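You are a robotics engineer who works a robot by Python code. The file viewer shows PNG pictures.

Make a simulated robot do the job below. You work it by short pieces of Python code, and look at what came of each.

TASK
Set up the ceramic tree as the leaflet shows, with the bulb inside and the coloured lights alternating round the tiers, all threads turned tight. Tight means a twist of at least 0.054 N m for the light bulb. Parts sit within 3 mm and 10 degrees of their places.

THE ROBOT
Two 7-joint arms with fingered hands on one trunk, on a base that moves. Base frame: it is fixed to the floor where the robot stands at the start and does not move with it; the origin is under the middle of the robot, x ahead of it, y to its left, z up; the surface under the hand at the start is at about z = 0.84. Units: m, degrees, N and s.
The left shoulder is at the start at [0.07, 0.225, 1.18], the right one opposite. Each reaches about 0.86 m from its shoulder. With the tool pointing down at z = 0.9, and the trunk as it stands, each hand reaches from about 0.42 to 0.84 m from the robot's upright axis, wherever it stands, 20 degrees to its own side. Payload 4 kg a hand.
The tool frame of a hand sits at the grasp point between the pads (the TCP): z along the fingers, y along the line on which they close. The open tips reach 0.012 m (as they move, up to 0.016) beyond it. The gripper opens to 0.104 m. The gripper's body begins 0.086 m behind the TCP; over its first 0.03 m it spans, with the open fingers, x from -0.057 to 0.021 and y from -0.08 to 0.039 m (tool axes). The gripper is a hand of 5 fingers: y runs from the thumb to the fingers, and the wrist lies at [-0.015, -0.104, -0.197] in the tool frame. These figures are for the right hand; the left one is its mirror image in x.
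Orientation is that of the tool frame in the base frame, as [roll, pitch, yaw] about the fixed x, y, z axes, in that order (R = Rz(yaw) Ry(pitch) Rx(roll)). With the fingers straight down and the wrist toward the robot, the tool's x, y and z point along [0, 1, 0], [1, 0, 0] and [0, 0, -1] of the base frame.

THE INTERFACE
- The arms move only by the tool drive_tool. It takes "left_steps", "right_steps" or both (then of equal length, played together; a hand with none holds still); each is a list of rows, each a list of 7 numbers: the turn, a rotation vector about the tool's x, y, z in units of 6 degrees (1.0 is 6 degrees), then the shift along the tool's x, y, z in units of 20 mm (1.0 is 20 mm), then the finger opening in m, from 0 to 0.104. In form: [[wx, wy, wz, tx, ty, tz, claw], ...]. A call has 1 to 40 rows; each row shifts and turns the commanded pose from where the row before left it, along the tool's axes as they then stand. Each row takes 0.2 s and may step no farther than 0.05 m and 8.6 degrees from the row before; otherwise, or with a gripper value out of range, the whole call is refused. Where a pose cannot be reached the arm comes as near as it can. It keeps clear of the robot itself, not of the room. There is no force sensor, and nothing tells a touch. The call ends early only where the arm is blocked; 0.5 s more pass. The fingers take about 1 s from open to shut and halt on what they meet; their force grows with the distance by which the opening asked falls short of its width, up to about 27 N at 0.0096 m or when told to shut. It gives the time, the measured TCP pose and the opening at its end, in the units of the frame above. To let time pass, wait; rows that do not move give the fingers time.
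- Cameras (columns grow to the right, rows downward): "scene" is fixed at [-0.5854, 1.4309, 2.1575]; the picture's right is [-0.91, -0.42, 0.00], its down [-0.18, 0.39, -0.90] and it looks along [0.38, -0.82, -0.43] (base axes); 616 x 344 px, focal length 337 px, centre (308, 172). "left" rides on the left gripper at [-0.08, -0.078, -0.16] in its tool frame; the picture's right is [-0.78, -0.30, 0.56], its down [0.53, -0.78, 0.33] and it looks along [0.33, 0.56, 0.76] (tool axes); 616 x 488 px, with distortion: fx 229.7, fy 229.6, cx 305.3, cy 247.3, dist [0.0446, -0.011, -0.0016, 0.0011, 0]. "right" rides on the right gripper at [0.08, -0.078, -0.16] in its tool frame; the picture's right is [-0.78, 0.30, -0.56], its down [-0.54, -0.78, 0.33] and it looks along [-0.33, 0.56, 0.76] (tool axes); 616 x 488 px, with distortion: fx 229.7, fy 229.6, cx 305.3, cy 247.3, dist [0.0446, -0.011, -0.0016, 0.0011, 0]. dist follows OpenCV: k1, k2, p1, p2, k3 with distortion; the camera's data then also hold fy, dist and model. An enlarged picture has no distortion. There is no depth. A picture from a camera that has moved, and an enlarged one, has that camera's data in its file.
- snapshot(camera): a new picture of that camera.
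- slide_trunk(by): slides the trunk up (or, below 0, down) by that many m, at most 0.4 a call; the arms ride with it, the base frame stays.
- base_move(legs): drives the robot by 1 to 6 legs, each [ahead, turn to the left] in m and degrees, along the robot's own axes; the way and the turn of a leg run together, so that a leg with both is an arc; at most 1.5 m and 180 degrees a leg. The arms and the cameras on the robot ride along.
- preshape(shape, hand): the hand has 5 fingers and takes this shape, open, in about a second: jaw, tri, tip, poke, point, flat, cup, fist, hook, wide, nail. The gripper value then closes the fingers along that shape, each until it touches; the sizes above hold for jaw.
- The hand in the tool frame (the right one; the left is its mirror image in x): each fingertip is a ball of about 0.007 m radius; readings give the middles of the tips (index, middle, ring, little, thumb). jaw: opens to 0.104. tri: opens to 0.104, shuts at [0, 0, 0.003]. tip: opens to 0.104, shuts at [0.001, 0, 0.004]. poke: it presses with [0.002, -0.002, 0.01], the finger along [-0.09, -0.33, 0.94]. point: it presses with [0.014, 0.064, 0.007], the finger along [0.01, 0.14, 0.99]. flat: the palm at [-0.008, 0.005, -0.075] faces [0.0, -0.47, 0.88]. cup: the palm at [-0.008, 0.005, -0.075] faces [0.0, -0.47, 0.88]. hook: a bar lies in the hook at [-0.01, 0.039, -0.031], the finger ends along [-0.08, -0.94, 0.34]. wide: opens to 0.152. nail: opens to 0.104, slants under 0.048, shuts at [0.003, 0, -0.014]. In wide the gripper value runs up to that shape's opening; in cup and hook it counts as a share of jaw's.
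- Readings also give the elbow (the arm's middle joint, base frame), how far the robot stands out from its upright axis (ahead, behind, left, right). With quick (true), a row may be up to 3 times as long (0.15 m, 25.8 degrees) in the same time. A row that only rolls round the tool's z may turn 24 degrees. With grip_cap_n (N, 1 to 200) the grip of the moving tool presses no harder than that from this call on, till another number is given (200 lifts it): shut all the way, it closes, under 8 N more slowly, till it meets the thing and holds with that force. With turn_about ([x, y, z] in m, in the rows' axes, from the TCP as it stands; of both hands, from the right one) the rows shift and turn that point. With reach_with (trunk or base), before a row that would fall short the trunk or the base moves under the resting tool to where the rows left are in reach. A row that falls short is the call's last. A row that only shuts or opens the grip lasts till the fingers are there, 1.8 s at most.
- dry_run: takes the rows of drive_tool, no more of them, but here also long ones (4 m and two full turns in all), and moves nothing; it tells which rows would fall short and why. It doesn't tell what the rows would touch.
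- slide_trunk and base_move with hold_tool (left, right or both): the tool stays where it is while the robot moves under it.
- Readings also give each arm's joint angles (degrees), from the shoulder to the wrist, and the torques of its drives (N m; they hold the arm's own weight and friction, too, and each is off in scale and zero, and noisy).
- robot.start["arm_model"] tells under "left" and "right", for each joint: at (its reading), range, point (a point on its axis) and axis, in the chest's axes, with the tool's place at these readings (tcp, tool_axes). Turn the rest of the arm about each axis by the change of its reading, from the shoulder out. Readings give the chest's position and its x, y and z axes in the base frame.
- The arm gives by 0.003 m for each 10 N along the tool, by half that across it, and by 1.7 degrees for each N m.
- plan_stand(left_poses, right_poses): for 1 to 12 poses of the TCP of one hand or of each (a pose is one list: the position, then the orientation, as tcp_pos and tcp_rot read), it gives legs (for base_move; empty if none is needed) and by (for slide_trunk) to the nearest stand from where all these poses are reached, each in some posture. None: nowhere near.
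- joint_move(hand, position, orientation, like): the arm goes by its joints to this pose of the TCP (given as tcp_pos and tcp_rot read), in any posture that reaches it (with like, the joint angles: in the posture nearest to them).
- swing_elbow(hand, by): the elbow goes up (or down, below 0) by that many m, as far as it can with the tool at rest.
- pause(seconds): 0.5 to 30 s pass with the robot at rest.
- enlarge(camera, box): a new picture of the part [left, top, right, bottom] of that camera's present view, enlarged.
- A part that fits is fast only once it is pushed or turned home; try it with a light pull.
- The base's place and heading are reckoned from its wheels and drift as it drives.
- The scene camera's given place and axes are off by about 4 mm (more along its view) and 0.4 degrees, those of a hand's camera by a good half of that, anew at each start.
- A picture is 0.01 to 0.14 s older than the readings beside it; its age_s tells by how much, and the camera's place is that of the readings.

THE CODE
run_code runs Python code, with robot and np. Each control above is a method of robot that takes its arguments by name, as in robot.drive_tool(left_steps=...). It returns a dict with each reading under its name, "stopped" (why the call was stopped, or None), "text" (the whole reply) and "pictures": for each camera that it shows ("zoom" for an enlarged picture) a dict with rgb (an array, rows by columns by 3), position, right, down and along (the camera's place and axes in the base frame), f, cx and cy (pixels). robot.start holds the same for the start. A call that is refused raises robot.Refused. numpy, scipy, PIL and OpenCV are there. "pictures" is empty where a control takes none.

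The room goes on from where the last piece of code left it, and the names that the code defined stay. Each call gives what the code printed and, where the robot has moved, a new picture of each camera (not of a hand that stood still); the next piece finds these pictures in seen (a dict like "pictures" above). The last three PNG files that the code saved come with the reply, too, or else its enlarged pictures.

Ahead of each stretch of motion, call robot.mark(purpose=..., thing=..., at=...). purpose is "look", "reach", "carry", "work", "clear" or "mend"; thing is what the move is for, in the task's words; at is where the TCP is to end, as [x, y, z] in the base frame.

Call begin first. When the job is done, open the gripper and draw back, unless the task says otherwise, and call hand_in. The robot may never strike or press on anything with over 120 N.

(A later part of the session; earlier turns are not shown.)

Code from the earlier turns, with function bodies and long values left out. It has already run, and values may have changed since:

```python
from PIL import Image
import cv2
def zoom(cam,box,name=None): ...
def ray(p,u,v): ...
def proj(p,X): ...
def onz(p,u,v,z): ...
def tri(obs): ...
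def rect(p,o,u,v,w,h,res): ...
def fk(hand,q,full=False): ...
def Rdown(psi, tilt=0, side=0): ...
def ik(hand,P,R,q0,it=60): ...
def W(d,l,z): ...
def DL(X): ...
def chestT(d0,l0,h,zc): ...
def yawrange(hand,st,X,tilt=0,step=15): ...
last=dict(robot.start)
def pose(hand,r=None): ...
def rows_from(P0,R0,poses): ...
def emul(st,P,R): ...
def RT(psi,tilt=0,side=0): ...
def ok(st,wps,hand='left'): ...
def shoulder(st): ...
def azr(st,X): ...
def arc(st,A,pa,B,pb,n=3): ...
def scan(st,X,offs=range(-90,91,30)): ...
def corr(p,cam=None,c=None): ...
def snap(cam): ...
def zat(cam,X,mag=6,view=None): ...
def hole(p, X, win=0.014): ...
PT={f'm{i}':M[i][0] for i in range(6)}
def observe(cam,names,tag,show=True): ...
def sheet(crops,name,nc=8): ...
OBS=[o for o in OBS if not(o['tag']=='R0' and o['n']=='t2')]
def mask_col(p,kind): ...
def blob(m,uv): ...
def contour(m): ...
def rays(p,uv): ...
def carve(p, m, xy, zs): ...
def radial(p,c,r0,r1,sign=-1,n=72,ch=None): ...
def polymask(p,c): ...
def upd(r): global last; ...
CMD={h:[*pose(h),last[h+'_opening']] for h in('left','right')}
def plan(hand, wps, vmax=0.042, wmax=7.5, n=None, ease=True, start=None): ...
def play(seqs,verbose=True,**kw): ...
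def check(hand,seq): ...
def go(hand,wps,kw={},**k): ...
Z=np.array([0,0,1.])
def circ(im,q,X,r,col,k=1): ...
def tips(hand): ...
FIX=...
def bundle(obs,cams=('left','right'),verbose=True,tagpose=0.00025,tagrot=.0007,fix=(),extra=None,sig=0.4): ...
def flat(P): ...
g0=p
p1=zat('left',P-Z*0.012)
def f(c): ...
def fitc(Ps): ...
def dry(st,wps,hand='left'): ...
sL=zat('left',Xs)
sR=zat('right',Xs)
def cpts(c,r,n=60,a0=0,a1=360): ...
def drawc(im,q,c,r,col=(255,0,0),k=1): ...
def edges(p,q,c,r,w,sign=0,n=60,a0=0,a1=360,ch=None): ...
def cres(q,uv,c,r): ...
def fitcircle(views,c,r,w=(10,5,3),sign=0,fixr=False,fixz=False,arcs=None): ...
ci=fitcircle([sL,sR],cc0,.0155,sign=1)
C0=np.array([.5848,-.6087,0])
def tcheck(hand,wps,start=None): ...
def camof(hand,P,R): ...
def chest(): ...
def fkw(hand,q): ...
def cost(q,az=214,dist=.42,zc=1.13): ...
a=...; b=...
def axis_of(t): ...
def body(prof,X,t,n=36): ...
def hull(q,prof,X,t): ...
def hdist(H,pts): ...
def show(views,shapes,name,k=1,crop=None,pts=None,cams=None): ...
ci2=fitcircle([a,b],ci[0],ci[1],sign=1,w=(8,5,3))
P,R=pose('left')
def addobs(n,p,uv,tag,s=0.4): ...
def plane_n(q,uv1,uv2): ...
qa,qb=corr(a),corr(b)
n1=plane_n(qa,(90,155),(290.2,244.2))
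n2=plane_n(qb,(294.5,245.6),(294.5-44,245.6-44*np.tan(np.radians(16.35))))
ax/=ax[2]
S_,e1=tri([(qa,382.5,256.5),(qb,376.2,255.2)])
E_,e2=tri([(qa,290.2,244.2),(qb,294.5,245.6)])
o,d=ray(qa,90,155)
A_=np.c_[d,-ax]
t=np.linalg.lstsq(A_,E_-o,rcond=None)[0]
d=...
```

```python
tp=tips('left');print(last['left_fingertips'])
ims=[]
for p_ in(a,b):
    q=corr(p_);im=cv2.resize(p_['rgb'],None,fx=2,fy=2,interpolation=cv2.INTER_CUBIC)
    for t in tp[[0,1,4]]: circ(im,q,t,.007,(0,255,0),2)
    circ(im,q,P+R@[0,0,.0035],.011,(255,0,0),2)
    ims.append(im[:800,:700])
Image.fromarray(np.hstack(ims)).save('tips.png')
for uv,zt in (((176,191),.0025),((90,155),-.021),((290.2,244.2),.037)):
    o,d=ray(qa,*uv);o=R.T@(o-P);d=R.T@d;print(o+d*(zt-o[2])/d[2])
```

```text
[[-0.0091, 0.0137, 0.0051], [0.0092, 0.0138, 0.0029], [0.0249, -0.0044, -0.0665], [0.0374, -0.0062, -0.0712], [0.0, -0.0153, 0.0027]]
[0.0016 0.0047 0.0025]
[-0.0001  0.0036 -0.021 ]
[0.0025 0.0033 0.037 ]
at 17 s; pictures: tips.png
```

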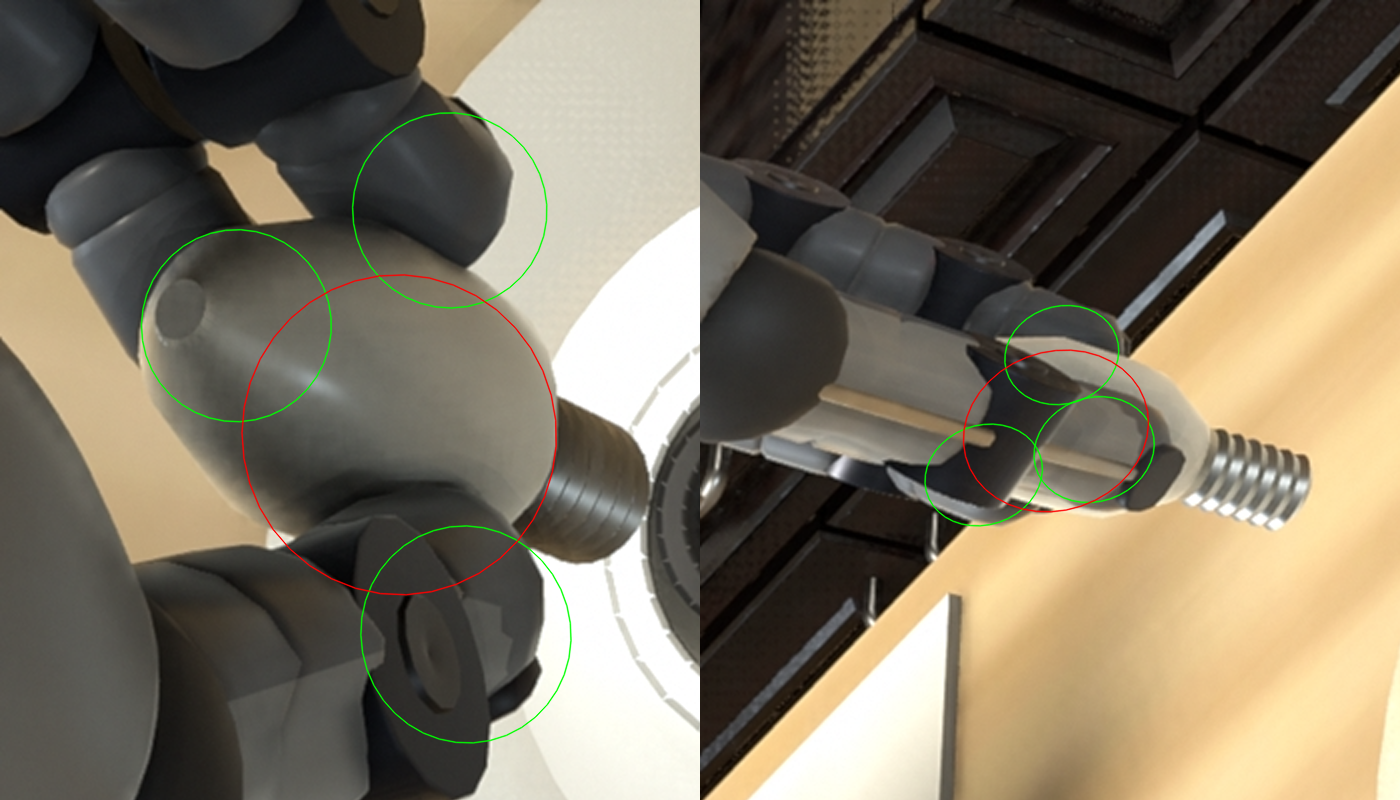

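```python
Pprev=pose('left')[0]
r=go('left',[(CMD['left'][0]+[.0025,-.0034,-.022],Rdown(30),0.0)],vmax=0.012)
print('moved',pose('left')[0]-Pprev)
a=zat('left',S_+Z*.008);b=zat('right',S_+Z*.008)
show([a,b],[],'g.png',k=3,crop=(S_+Z*.003,700))
print(proj(corr(a),S_+Z*.003),proj(corr(b),S_+Z*.003))
```

```text
left t 18.0 P [ 0.5872 -0.6107  0.9367] err mm [-0.1  1.4  0.7] deg [ 0.  -0.2  0.2] open 0.0132 q [86.9, -9.3, -95.2, 38.7, 60.2, -104.8, 120.7]
moved [ 0.0041 -0.0032 -0.0234]
[323.3102 249.4571] [318.9361 248.6944]
at 18 s; pictures: scene, left, g.png
```

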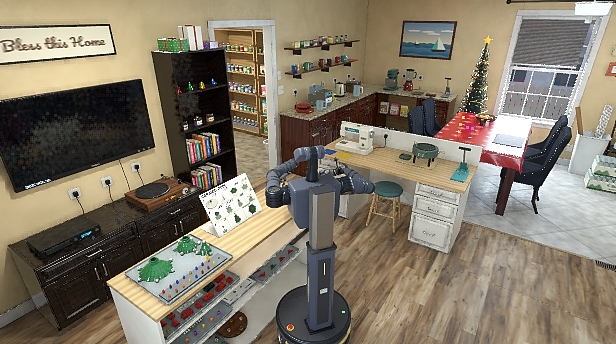

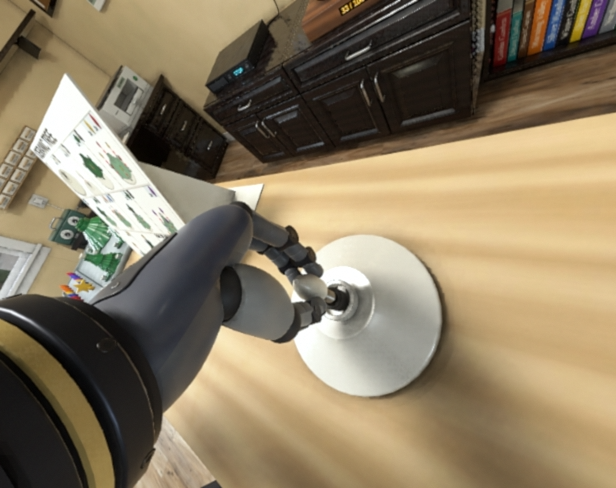

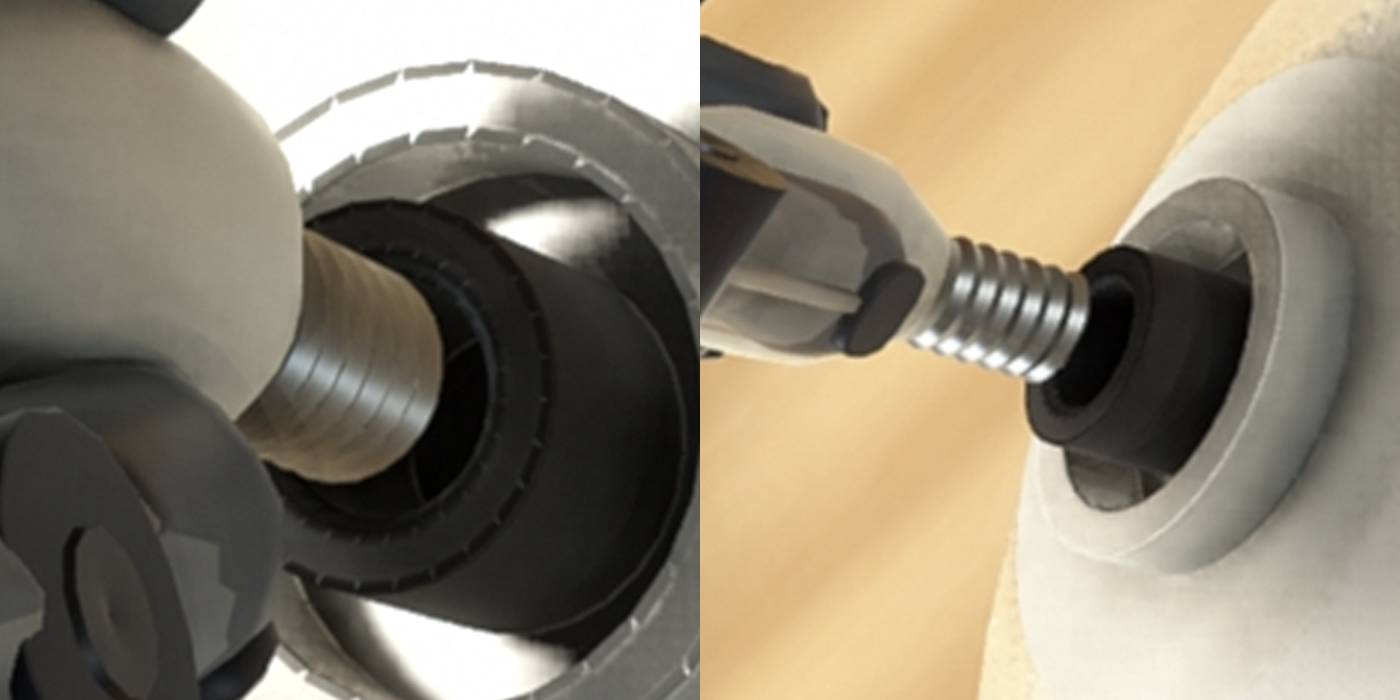

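```python
def uncrop(p,X,xy,k=3,size=700): return proj(corr(p),X)+(np.array(xy,float)-size/2)/k
Xc=S_+Z*.003;qa,qb=corr(a),corr(b)
S2,e1=tri([(qa,*uncrop(a,Xc,(370,394))),(qb,*uncrop(b,Xc,(389,346)))]);E2,e2=tri([(qa,*uncrop(a,Xc,(341,373))),(qb,*uncrop(b,Xc,(358,328.5)))])
P,R=pose('left');print(S2,e1,E2,e2,S2-E2,R.T@(E2-P))
```

```text
[ 0.5862 -0.6096  0.8964] [0.0011, 0.0011] [ 0.5867 -0.6101  0.9004] [0.0013, 0.0013] [-0.0005  0.0005 -0.004 ] [ 0.0009 -0.0002  0.0363]
at 18 s; pictures: none, as the robot has not moved
```

```python
def camR(p): 
    R=np.array([p['right'],p['down'],p['along']]).T;U,_,Vt=np.linalg.svd(R);return U@Vt
MNT={}
for h in('left','right'):
    P0,R0_=pose(h,robot.start);p=robot.start['pictures'][h];MNT[h]=(R0_.T@(p['position']-P0),R0_.T@camR(p));print(MNT[h])
def toolof(p):
    t,Mr=MNT[p['cam']];R=camR(p)@Mr.T;return p['position']-R@t,R
def now(h): return toolof(snap(h))
print('reading',pose('left')[0],'zoom',toolof(a)[0],'now',now('left')[0],'cmd',CMD['left'][0])
print('right reading',pose('right')[0],'zoom',toolof(b)[0],'now',now('right')[0],CMD['right'][0])
seenp=set()
for o in OBS:
    if o['tag'] not in seenp: seenp.add(o['tag']);print(o['tag'],toolof(o['p'])[0],o['p']['age_s'])
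rr=robot.snapshot(camera='left');print(rr.keys(),rr['text'])
```

```text
(array([-0.0794, -0.0775, -0.16  ]), array([[-0.7771,  0.5334,  0.334 ],
       [-0.294 , -0.7769,  0.5567],
       [ 0.5565,  0.3344,  0.7606]]))
(array([ 0.0795, -0.0786, -0.1607]), array([[-0.7758, -0.5353, -0.334 ],
       [ 0.2955, -0.776 ,  0.5573],
       [-0.5575,  0.3337,  0.7602]]))
reading [ 0.5872 -0.6107  0.9367] zoom [ 0.5862 -0.6115  0.9375] now [ 0.5862 -0.6115  0.9375] cmd [ 0.5873 -0.6121  0.936 ]
right reading [ 0.3533 -0.8041  0.9807] zoom [ 0.3536 -0.8027  0.9807] now [ 0.3536 -0.8027  0.9807] [ 0.3525 -0.8011  0.9792]
L0 [0.5245 0.3142 1.1515] 0.099
R0 [ 0.4953 -0.1166  1.1627] 0.092
L1 [0.5516 0.2062 0.9755] 0.088
L2 [0.5477 0.2052 0.9195] 0.083
L3 [0.5471 0.2073 1.0198] 0.091
L4 [ 0.6344 -0.4117  1.019 ] 0.097
R1 [ 0.3699 -0.6032  1.1614] 0.09
L5 [ 0.5842 -0.6073  0.9612] 0.093
R2 [ 0.3534 -0.803   0.9807] 0.086
dict_keys(['stopped', 'text', 'taken', 'pictures']) taken
at 18 s; pictures: none, as the robot has not moved
```

```python
Mr=(MNT['left'][1]+np.diag([-1,1,1])@MNT['right'][1]@np.diag([-1,1,1]))/2;U_,_,V_=np.linalg.svd(Mr);Mr=U_@V_
MNT={'left':(np.array([-.08,-.078,-.16]),Mr),'right':(np.array([.08,-.078,-.16]),np.diag([-1,1,1])@Mr@np.diag([-1,1,1]))}
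robot.mark(purpose='work',thing='light bulb',at=[0.587,-0.611,0.928])
r=go('left',[(CMD['left'][0]+[-.0004,.0004,-.004],Rdown(30),0.0),(CMD['left'][0]+[-.0004,.0004,-.009],Rdown(30),0.0)],vmax=0.003)
SK=S2.copy()
def lookb(name='g.png',dz=.008,k=2,size=640):
    global a,b
    a=zat('left',SK+Z*dz);b=zat('right',SK+Z*dz);show([a,b],[],name,k=k,crop=(SK+Z*dz,size))
    print('pic pose',toolof(a)[0],'torques',last['left_joint torques'],'tips',last['left_fingertips'][:2],last['left_fingertips'][4])
lookb()
```

```text
left t 19.3 P [ 0.5871 -0.61    0.9277] err mm [0.2 1.7 0.7] deg [-0.1 -0.3  0.2] open 0.014 q [86.0, -9.1, -95.3, 39.1, 59.8, -104.3, 121.4]
pic pose [ 0.5853 -0.6093  0.9286] torques [16.96, -0.23, 4.12, -1.2, -0.79, -0.36, 0.16] tips [[-0.0076, 0.0131, 0.004], [0.0089, 0.0128, 0.0031]] [0.0, -0.0153, 0.0027]
at 19 s; pictures: scene, left, g.png
```

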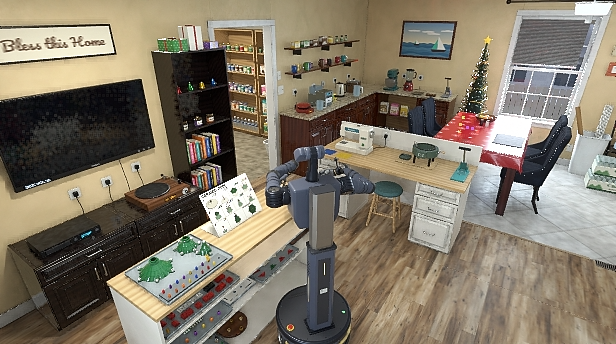

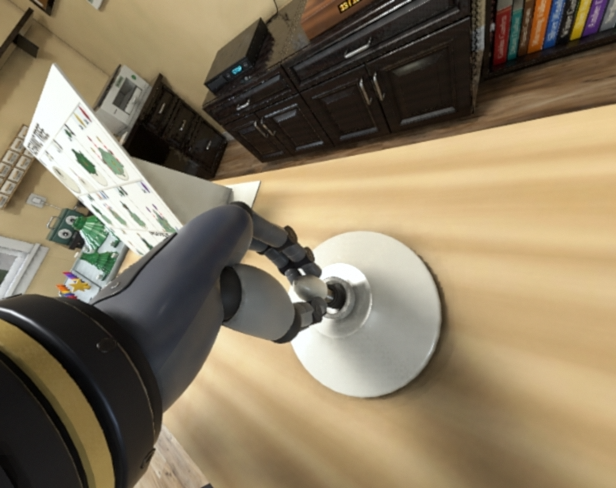

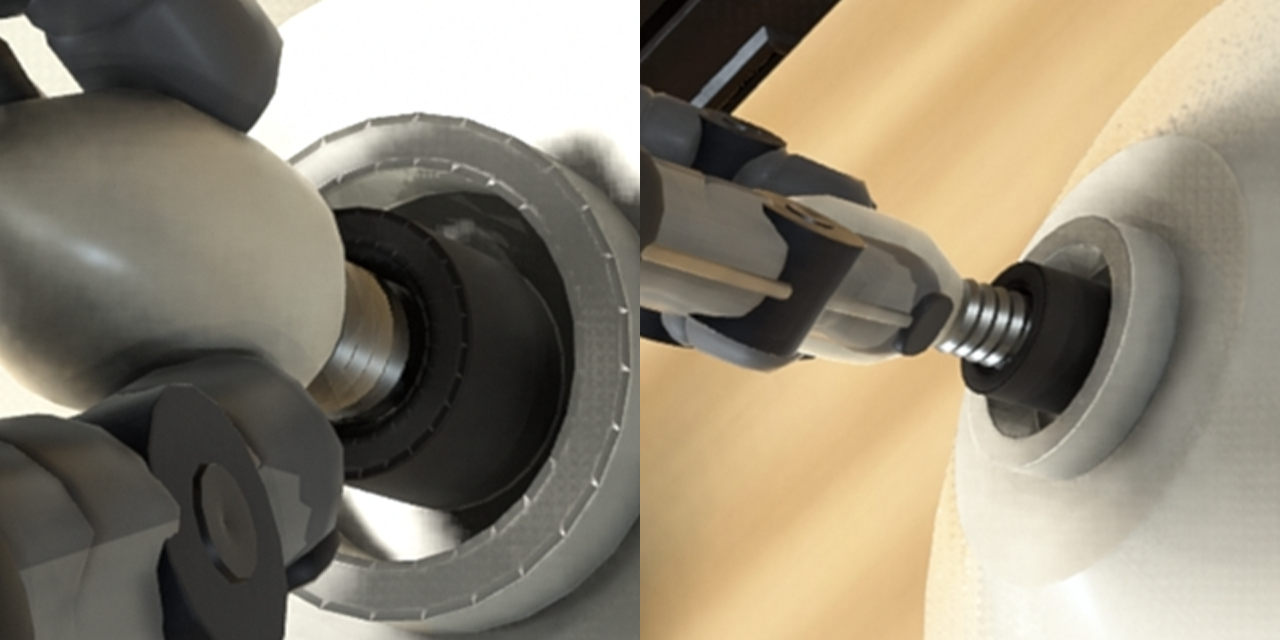

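```python
def upright(p,X,w=.05,h=.06,ppm=10000,q=None):
    q=q or corr(p);d=X-q['position'];d[2]=0;d/=np.linalg.norm(d);e=np.array([d[1],-d[0],0])
    return rect(q_with(p,q),X-e*w/2-Z*h/2,e,Z,w,h,1/ppm)
def q_with(p,q): 
    q=dict(q);q['rgb']=p['rgb'];return q
qR_fix=corr(b)   # the right camera stays put: keep one pose for it
def fixR(p):
    q=dict(p);q.update({k:qR_fix[k] for k in('position','right','down','along')});return q
HB=[]
def side(X=None,name='side.png',keep=4):
    p=zat('right',SK+Z*.015);im=upright(p,SK+Z*.015,.036,.06,q=fixR(p)).copy()
    for k in range(-15,45,5): cv2.line(im,(0,int(450-k*10)),(15,int(450-k*10)),(255,0,0));cv2.putText(im,str(k),(16,int(455-k*10)),0,.4,(255,0,0))
    HB.append(im);Image.fromarray(np.hstack(HB[-keep:])).save(name)
side()
r=go('left',[(CMD['left'][0]+[0,0,-.004],Rdown(30),0.0)],vmax=0.002)
side();lookb()
```

```text
left t 20.5 P [ 0.5847 -0.6089  0.9253] err mm [-2.2  2.8  2.3] deg [-0.2 -0.3  0.2] open 0.014 q [85.7, -9.2, -95.3, 39.0, 59.5, -104.1, 121.5]
pic pose [ 0.5848 -0.6109  0.9257] torques [15.55, -0.28, 4.02, -1.56, -0.38, -0.56, 0.02] tips [[-0.0076, 0.0131, 0.004], [0.0089, 0.0128, 0.0031]] [0.0, -0.0153, 0.0027]
at 20 s; pictures: scene, side.png, g.png
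```

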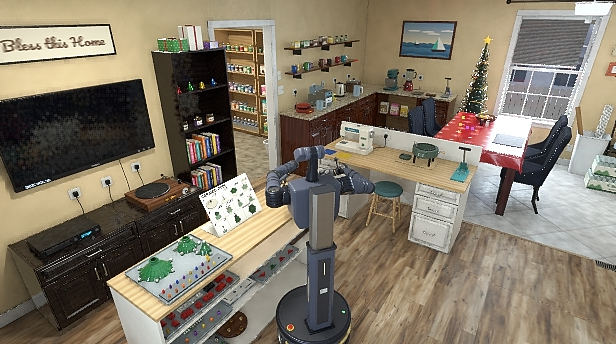

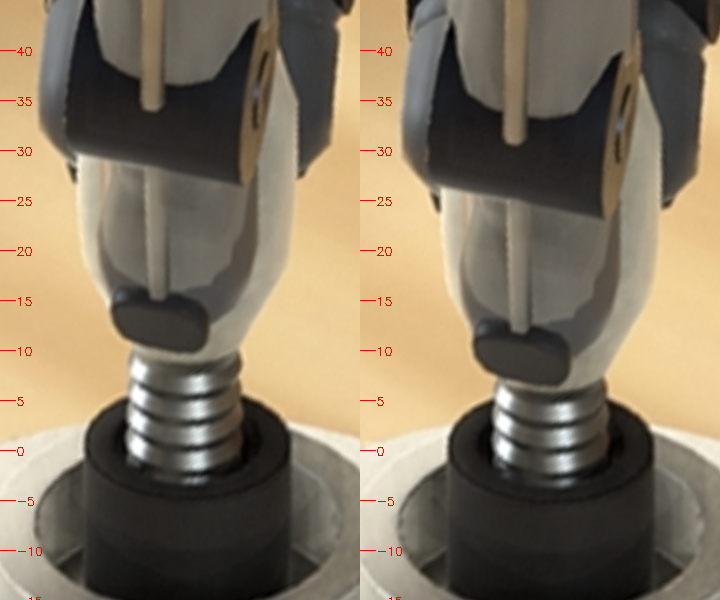

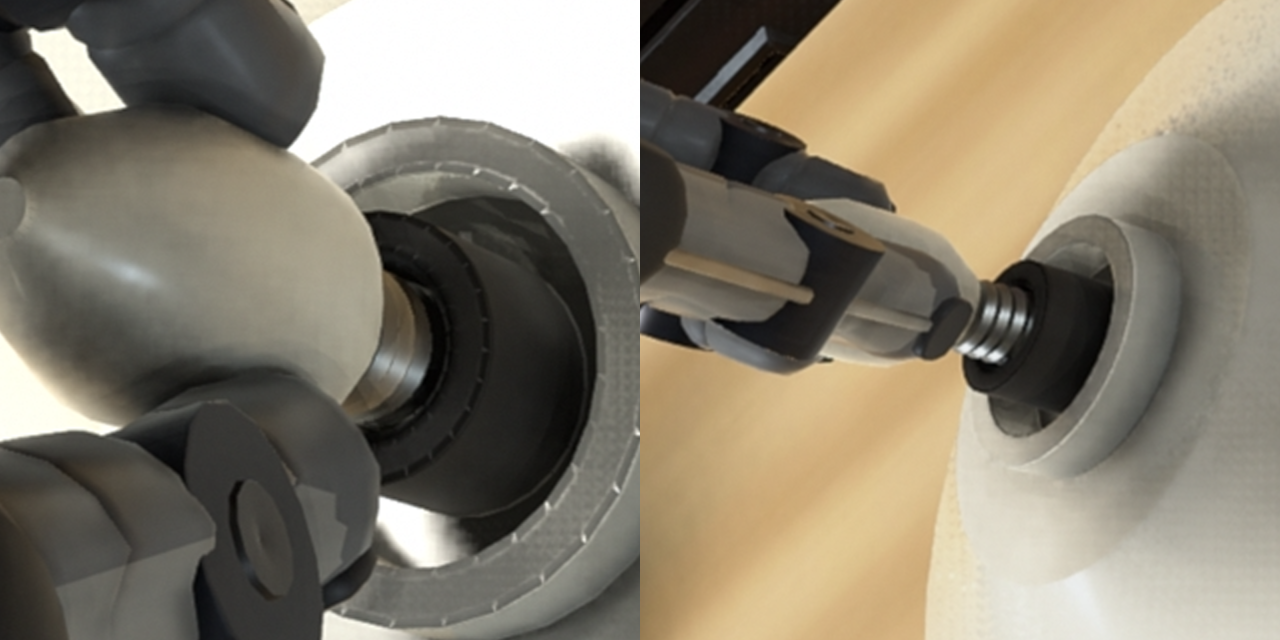

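```python
AX=np.array([.5860,-.6098,0])
def stroke(p0,p1,P1,claw=0.0,step=8.4):
    P0=CMD['left'][0];N=int(np.ceil(abs(p1-p0)/step))+1
    w=np.ones(N);w[0]=w[-1]=.5;f=np.cumsum(w)/w.sum()
    return [(P0+(P1-P0)*x,Rdown(p0+(p1-p0)*x),claw) for x in f]
seq=stroke(30,-150,AX+Z*(CMD['left'][0][2]-.0012))
print(check('left',seq))
r=play({'left':seq},grip_cap_n=8);print(last['left_elbow'])
side();lookb()
```

```text
every row is in reach
left t 25.4 P [ 0.5859 -0.6083  0.9235] err mm [-0.1  1.5  1.7] deg [-0.6 -0.2  0.4] open 0.014 q [81.5, 4.5, -77.4, 27.3, 112.6, -83.2, -85.6]
[0.5475, -0.2864, 1.1335]
pic pose [ 0.5862 -0.6091  0.9238] torques [14.94, -1.49, 3.12, 0.73, 0.62, -0.84, 0.23] tips [[-0.0083, 0.0121, 0.0033], [0.0086, 0.0144, 0.0036]] [0.0007, -0.0156, 0.0025]
at 25 s; pictures: scene, left, side.png, g.png
```

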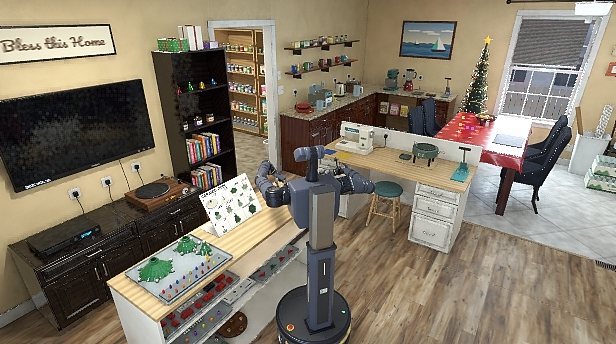

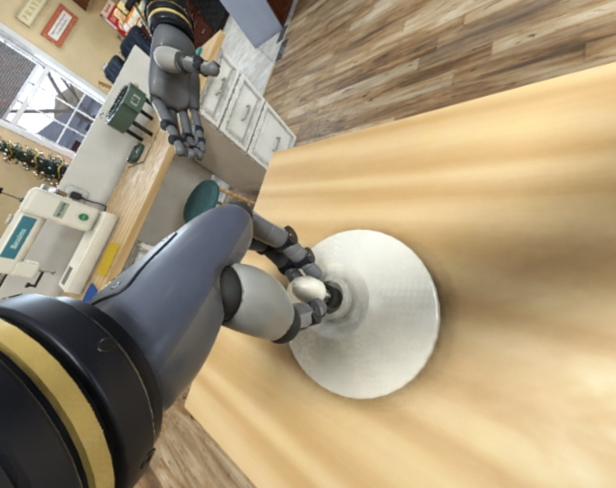

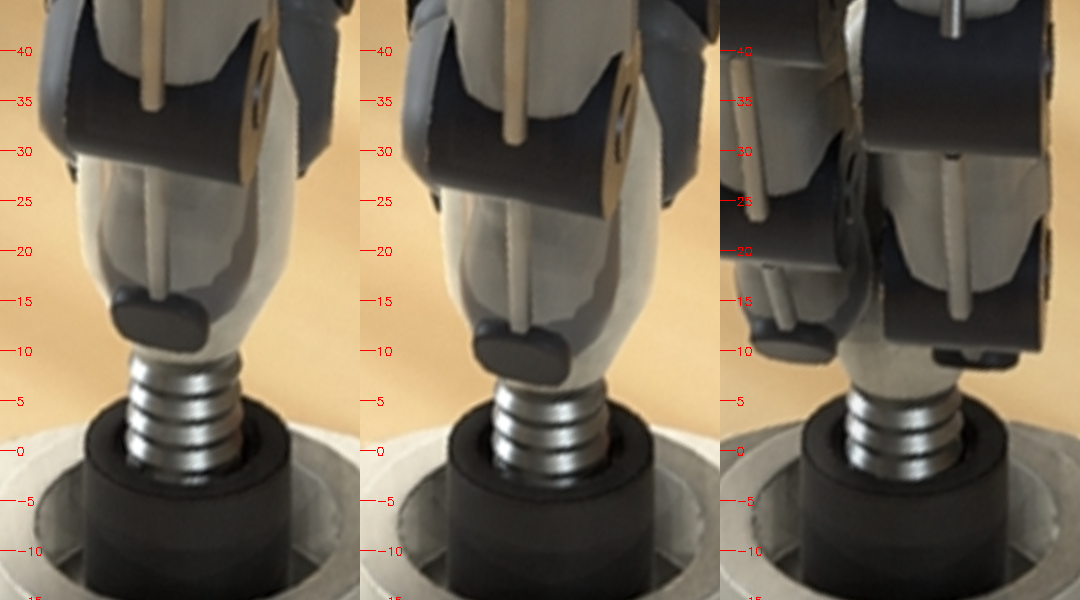

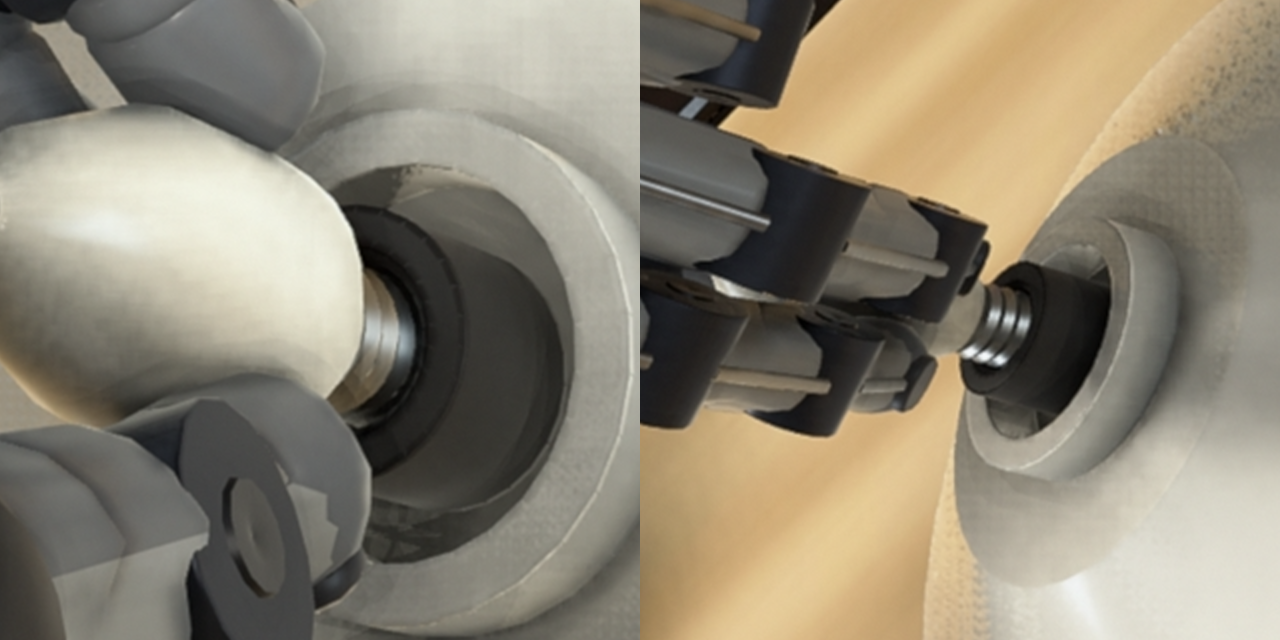

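```python
def regrip_turn(p_from=-150,p0=30,p1=-150,cap=8,dz=-.00125,zg=None):
    P=CMD['left'][0].copy()
    if zg is not None: P[2]=zg
    seq=[(P,Rdown(p_from),0.038)]
    CMDs=CMD['left'];CMD['left']=[P,Rdown(p_from),.038]
    back=stroke(p_from,p0,P,0.038,step=16);CMD['left']=CMDs
    r=play({'left':seq+back},verbose=False)
    if r['stopped']: return r
    r=play({'left':[(P,Rdown(p0),0.0)]},grip_cap_n=cap,verbose=False)
    print('grip',r['left_opening'],r['left_tcp_pos'])
    side()
    return play({'left':stroke(p0,p1,P+Z*dz)})
r=regrip_turn()
side();lookb()
```

```text
grip 0.0148 [0.5853, -0.6082, 0.9217]
left t 36.3 P [ 0.5841 -0.6103  0.9205] err mm [-1.9 -0.5 -0. ] deg [-0.8  0.2 -0. ] open 0.0119 q [81.8, 4.7, -79.2, 27.7, 114.8, -82.7, -85.8]
pic pose [ 0.5835 -0.6084  0.9216] torques [16.17, 0.29, 3.4, -0.77, 0.2, -0.85, 0.26] tips [[-0.0085, 0.0146, 0.0046], [0.0091, 0.0105, 0.0038]] [-0.0001, -0.015, 0.0028]
at 36 s; pictures: scene, side.png, g.png
```

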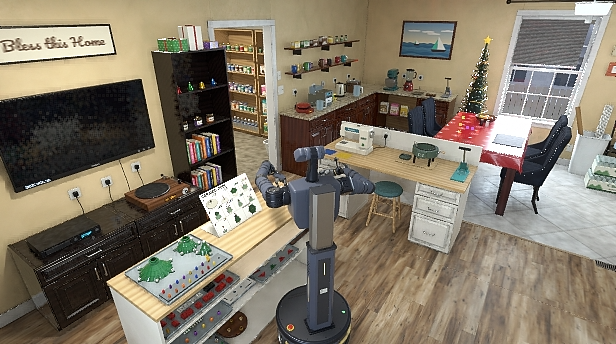

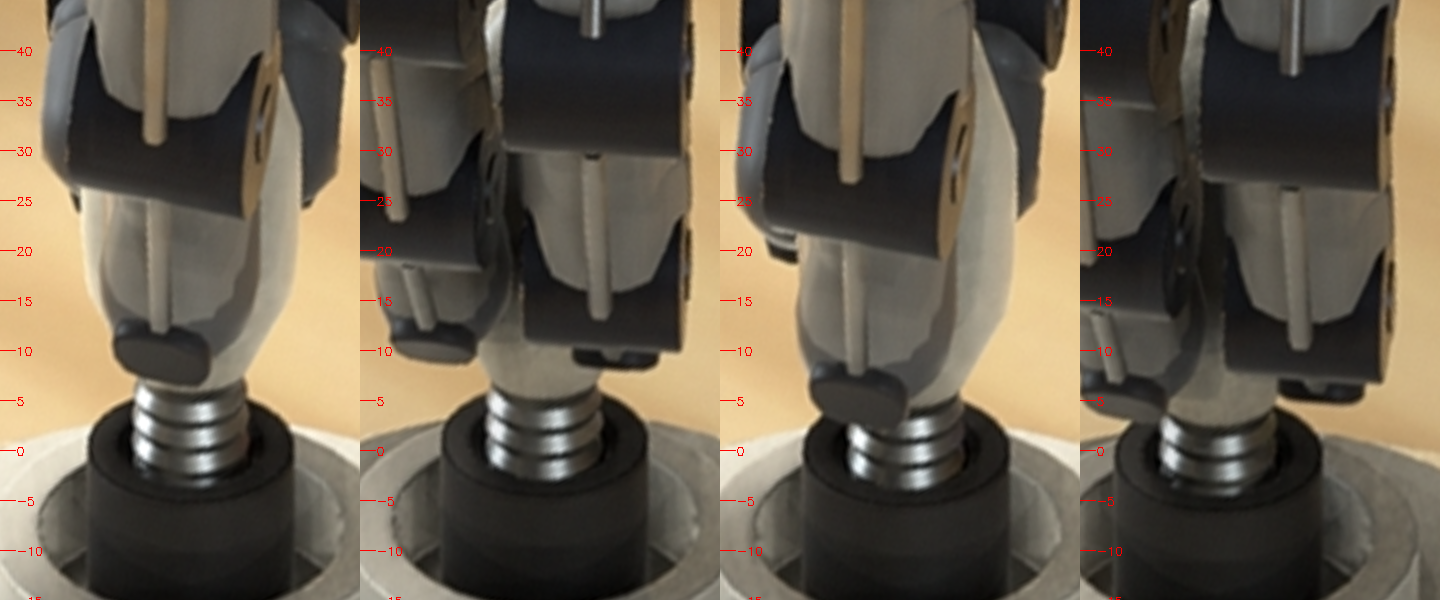

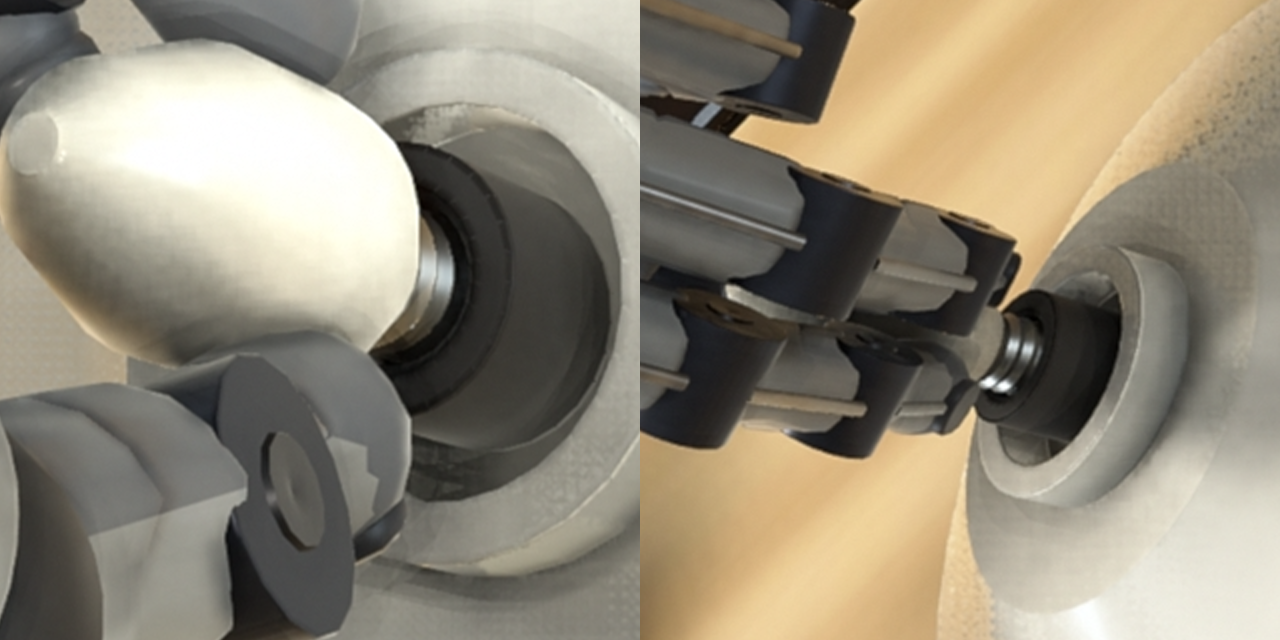

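```python
robot.mark(purpose='reach',thing='base',at=[0.42,-0.62,0.87])
r=upd(robot.preshape(shape='flat',hand='right'));print(r['right_fingertips'],r['right_opening'],r['right_tcp_pos'])
f1=zat('left',pose('right')[0],mag=3)
Image.fromarray(f1['rgb']).save('flat.png')
lookb()
```

```text
[[0.011, 0.0942, -0.0215], [-0.0114, 0.1037, -0.0178], [-0.0325, 0.0935, -0.0199], [-0.0534, 0.0707, -0.0313], [0.0498, 0.0506, -0.0454]] 0.0 [0.3545, -0.8037, 0.9786]
pic pose [ 0.5835 -0.6083  0.9216] torques [16.84, 0.34, 3.04, -0.35, 0.25, -0.85, 0.26] tips [[-0.0085, 0.0146, 0.0046], [0.0091, 0.0105, 0.0038]] [-0.0001, -0.015, 0.0028]
at 37 s; pictures: scene, right, flat.png, g.png
```

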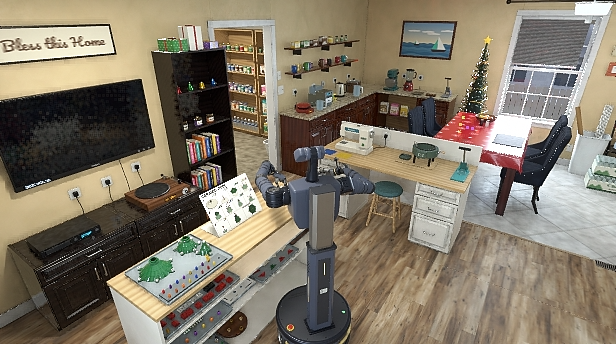

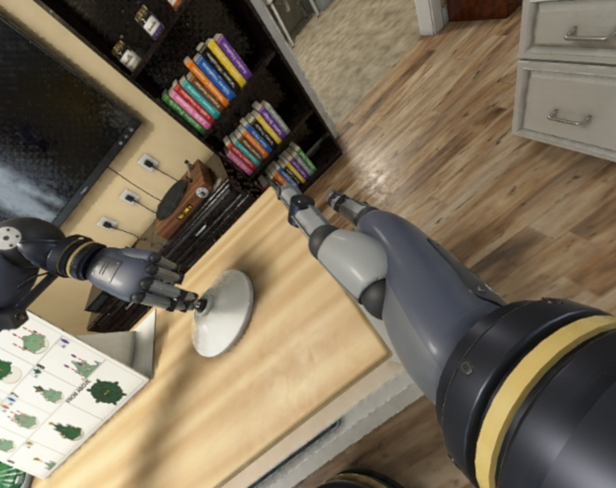

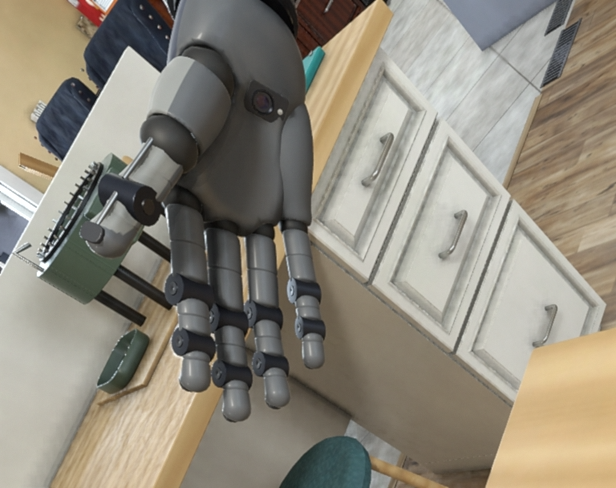

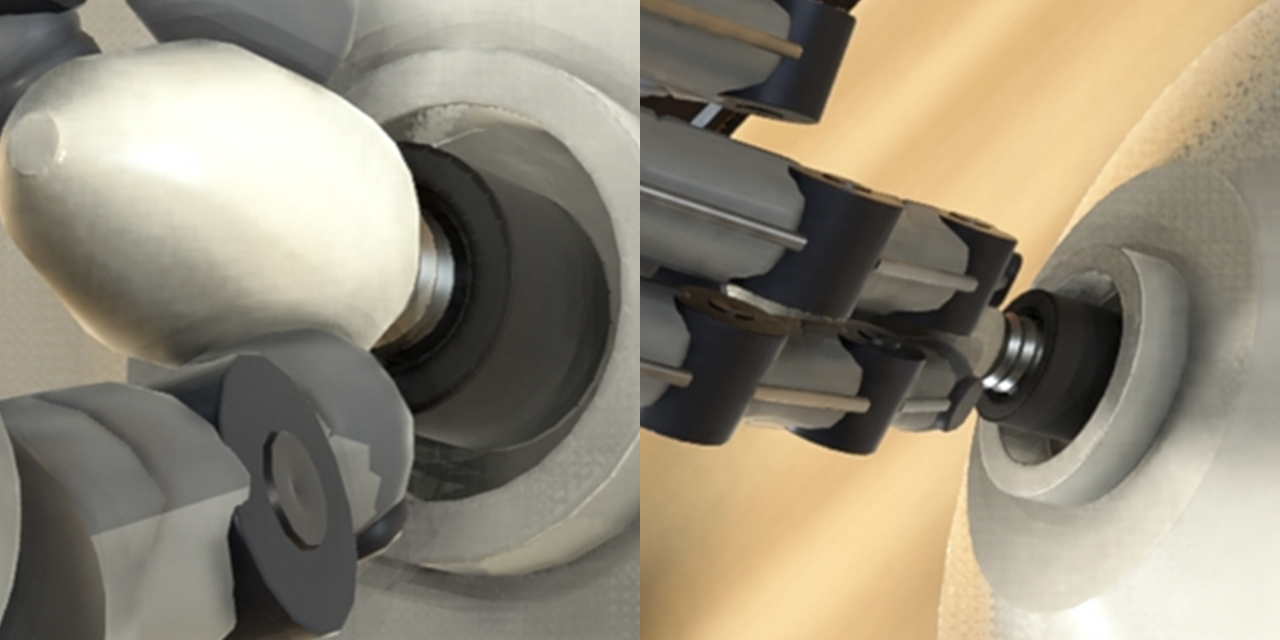

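```python
qa,qb=corr(a),corr(b);Xc=SK+Z*.008
# collar top outer centre, read from the two crops
print(tri([(qa,*uncrop(a,Xc,(398,300),2,640)),(qb,*uncrop(b,Xc,(1058-640,372),2,640))]))
A2=zat('left',SK-Z*.03,mag=2.6);B2=zat('right',SK-Z*.03,mag=4)
cg=np.array([.5815,-.6065,0])
show([A2,B2],[(cg+Z*.84,.086),(cg+Z*.851,.086),(cg+Z*.879,.033),(cg+Z*.887,.0197),(cg+Z*.8964,.0103)],'g.png',k=1.4)
```

```text
(array([ 0.5811, -0.6107,  0.8892]), [0.0017, 0.0017])
at 37 s; pictures: g.png
```

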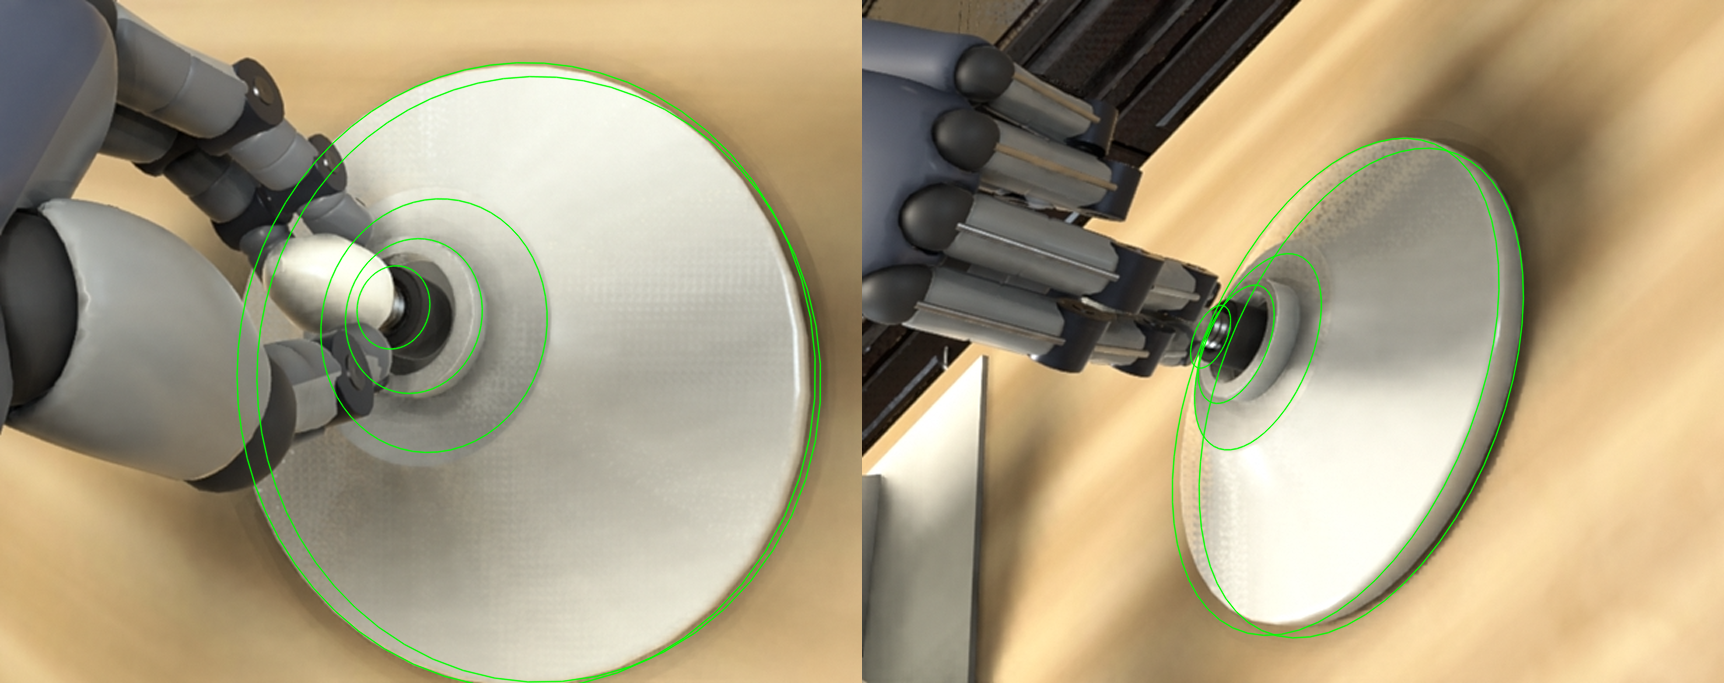

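```python
CB=np.array([.5812,-.6072,0])
def flank(r): return .881-(r-.036)*.66
ft=np.array(last['right_fingertips'])
def steady_pose(az,psi,tilt,rad=.064):
    R=Rdown(psi,tilt);m=(ft[0]+ft[1])/2
    P=CB+[rad*np.cos(np.radians(az)),rad*np.sin(np.radians(az)),flank(rad)+.0083]-R@m
    T_=P+ft@R.T;rr=np.linalg.norm((T_-CB)[:,:2],axis=1)
    return P,R,rr,T_[:,2]-np.where(rr<.086,flank(rr)+.0083,.847)
for az,psi,tilt in [(205,-3,20),(205,0,25),(195,-12,20),(185,-22,20)]:
    P,R,rr,gap=steady_pose(az,psi,tilt)
    print(az,psi,tilt,P,rr,gap,tcheck('right',[(P+Z*.04,R),(P-Z*.005,R)])[:150])
```

```text
205 -3 20 [ 0.4371 -0.6295  0.8185] [0.0644 0.0659 0.0877 0.1204 0.1125] [0.0004 0.0011 0.0222 0.0251 0.0315] every row is in reach
205 0 25 [ 0.4418 -0.634   0.8112] [0.0651 0.0653 0.0866 0.1195 0.115 ] [0.0004 0.0012 0.0217 0.0224 0.0267] every row is in reach
195 -12 20 [ 0.435  -0.6056  0.8185] [0.0646 0.0657 0.0874 0.1201 0.1132] [0.0005 0.001  0.0222 0.0251 0.0315] every row is in reach
185 -22 20 [ 0.4375 -0.5803  0.8185] [0.0646 0.0657 0.0874 0.1201 0.1132] [0.0005 0.001  0.0222 0.0251 0.0315] right hand would fall short: row 1, 2 (row 1: joint 5 at its end (1 is at the shoulder); short by 0.022 m and 6.0 degrees; another posture of the arm
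at 37 s; pictures: scene
```

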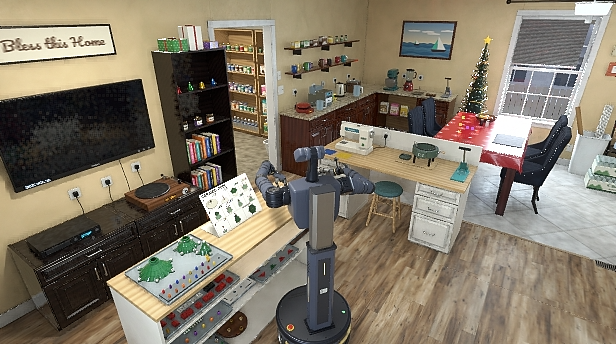

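```python
PS,RS,rr,gap=steady_pose(205,0,22)
seq=plan('right',[(PS+[-.025,-.01,.05],RS,0.104),(PS+Z*.008,RS,0.104)],vmax=.035)
hb=np.vstack([ft,[[-.05,0.03,-.08],[.02,-.045,-.11],[-.05,-.045,-.12],[.08,-.078,-.16]]])
for P_,R_,_ in seq:
    H=P_+hb@R_.T;print(H[:,2].min().round(3),np.linalg.norm((H-CB)[:,:2],axis=1).min().round(3),end=' | ')
c_=check('right',seq);print(c_)
if c_=='every row is in reach':
    robot.mark(purpose='reach',thing='base',at=[float(x) for x in PS])
    r=play({'right':seq});print(last['right_fingertips'],last['right_elbow'],last['right_joint torques'])
    A2=zat('left',tips('right')[:2].mean(0),mag=4);B2=zat('right',tips('right')[:2].mean(0),mag=3)
    Image.fromarray(np.hstack([A2['rgb'],B2['rgb']])).save('g.png')
```

```text
0.929 0.321 | 0.935 0.303 | 0.942 0.281 | 0.946 0.26 | 0.95 0.24 | 0.952 0.22 | 0.952 0.199 | 0.951 0.177 | 0.948 0.157 | 0.943 0.137 | 0.936 0.119 | 0.928 0.102 | 0.911 0.086 | 0.888 0.072 | 0.877 0.065 | every row is in reach
right t 41.3 P [ 0.4406 -0.6365  0.8242] err mm [ 1.8 -2.5  0.7] deg [-0.4 -0.1  0.1] open 0.0 q [46.9, 45.6, -70.5, 99.9, -134.0, 24.1, -165.1]
[[0.011, 0.0942, -0.0215], [-0.0098, 0.106, -0.0192], [-0.0328, 0.0985, -0.0239], [-0.0545, 0.0745, -0.0342], [0.0403, 0.0559, -0.0473]] [-0.0362, -0.665, 1.0185] [15.17, 2.32, 5.32, 4.6, -0.15, -1.14, -0.14]
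at 41 s; pictures: scene, right, g.png
```

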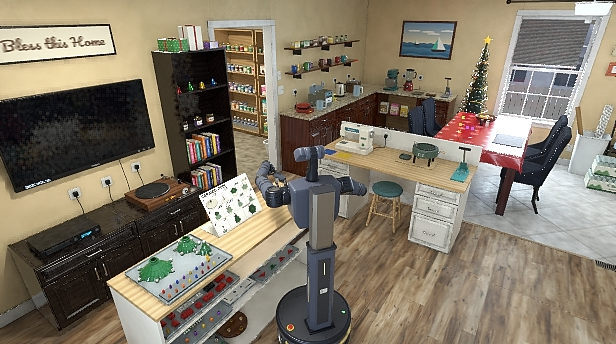

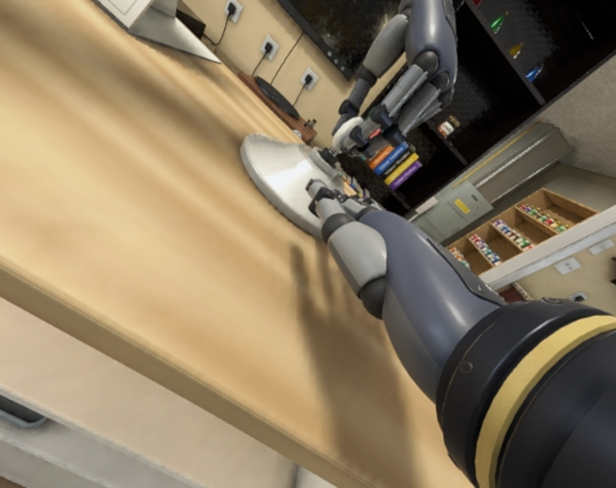

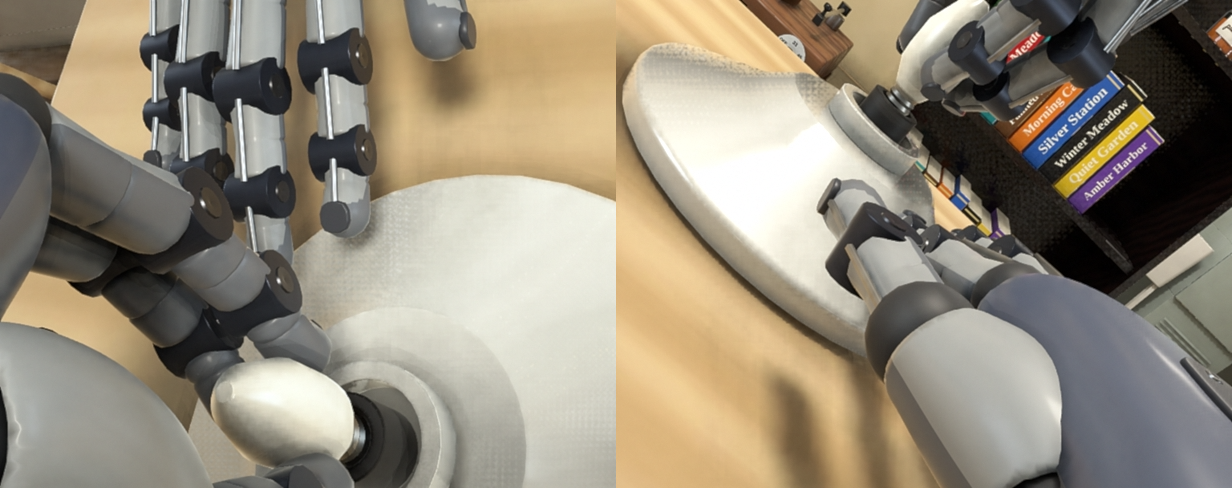

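```python
robot.mark(purpose='work',thing='base',at=[float(x) for x in PS-Z*.007])
tq0=np.array(last['right_joint torques'])
r=go('right',[(PS-Z*.007,RS,0.104)],vmax=.006)
print(last['right_fingertips'],np.array(last['right_joint torques'])-tq0,now('right')[0]-CMD['right'][0])
T_=tips('right');rr=np.linalg.norm((T_-CB)[:,:2],axis=1);print(rr,T_[:,2]-flank(rr)-.0083)
A2=zat('left',CB+Z*.89,mag=4);B2=zat('right',CB+Z*.90,mag=6)
Image.fromarray(np.hstack([A2['rgb'],B2['rgb']])).save('g.png')
```

```text
right t 43.5 P [ 0.4403 -0.6356  0.8088] err mm [ 1.5 -1.6  0.3] deg [-0.4 -0.4 -0.1] open 0.0 q [50.3, 45.7, -77.4, 98.1, -139.2, 19.8, -157.8]
[[0.0127, 0.0968, -0.027], [-0.0102, 0.1067, -0.0205], [-0.0328, 0.0985, -0.0239], [-0.0539, 0.0739, -0.0342], [0.0403, 0.0559, -0.0473]] [-0.88 -0.33  0.46 -0.41  0.02  0.08 -0.08] [ 0.0004 -0.0009  0.0009]
[0.0636 0.0631 0.0848 0.1186 0.1079] [-0.0005 -0.0029  0.0116  0.0342  0.0317]
at 44 s; pictures: scene, right, g.png
```

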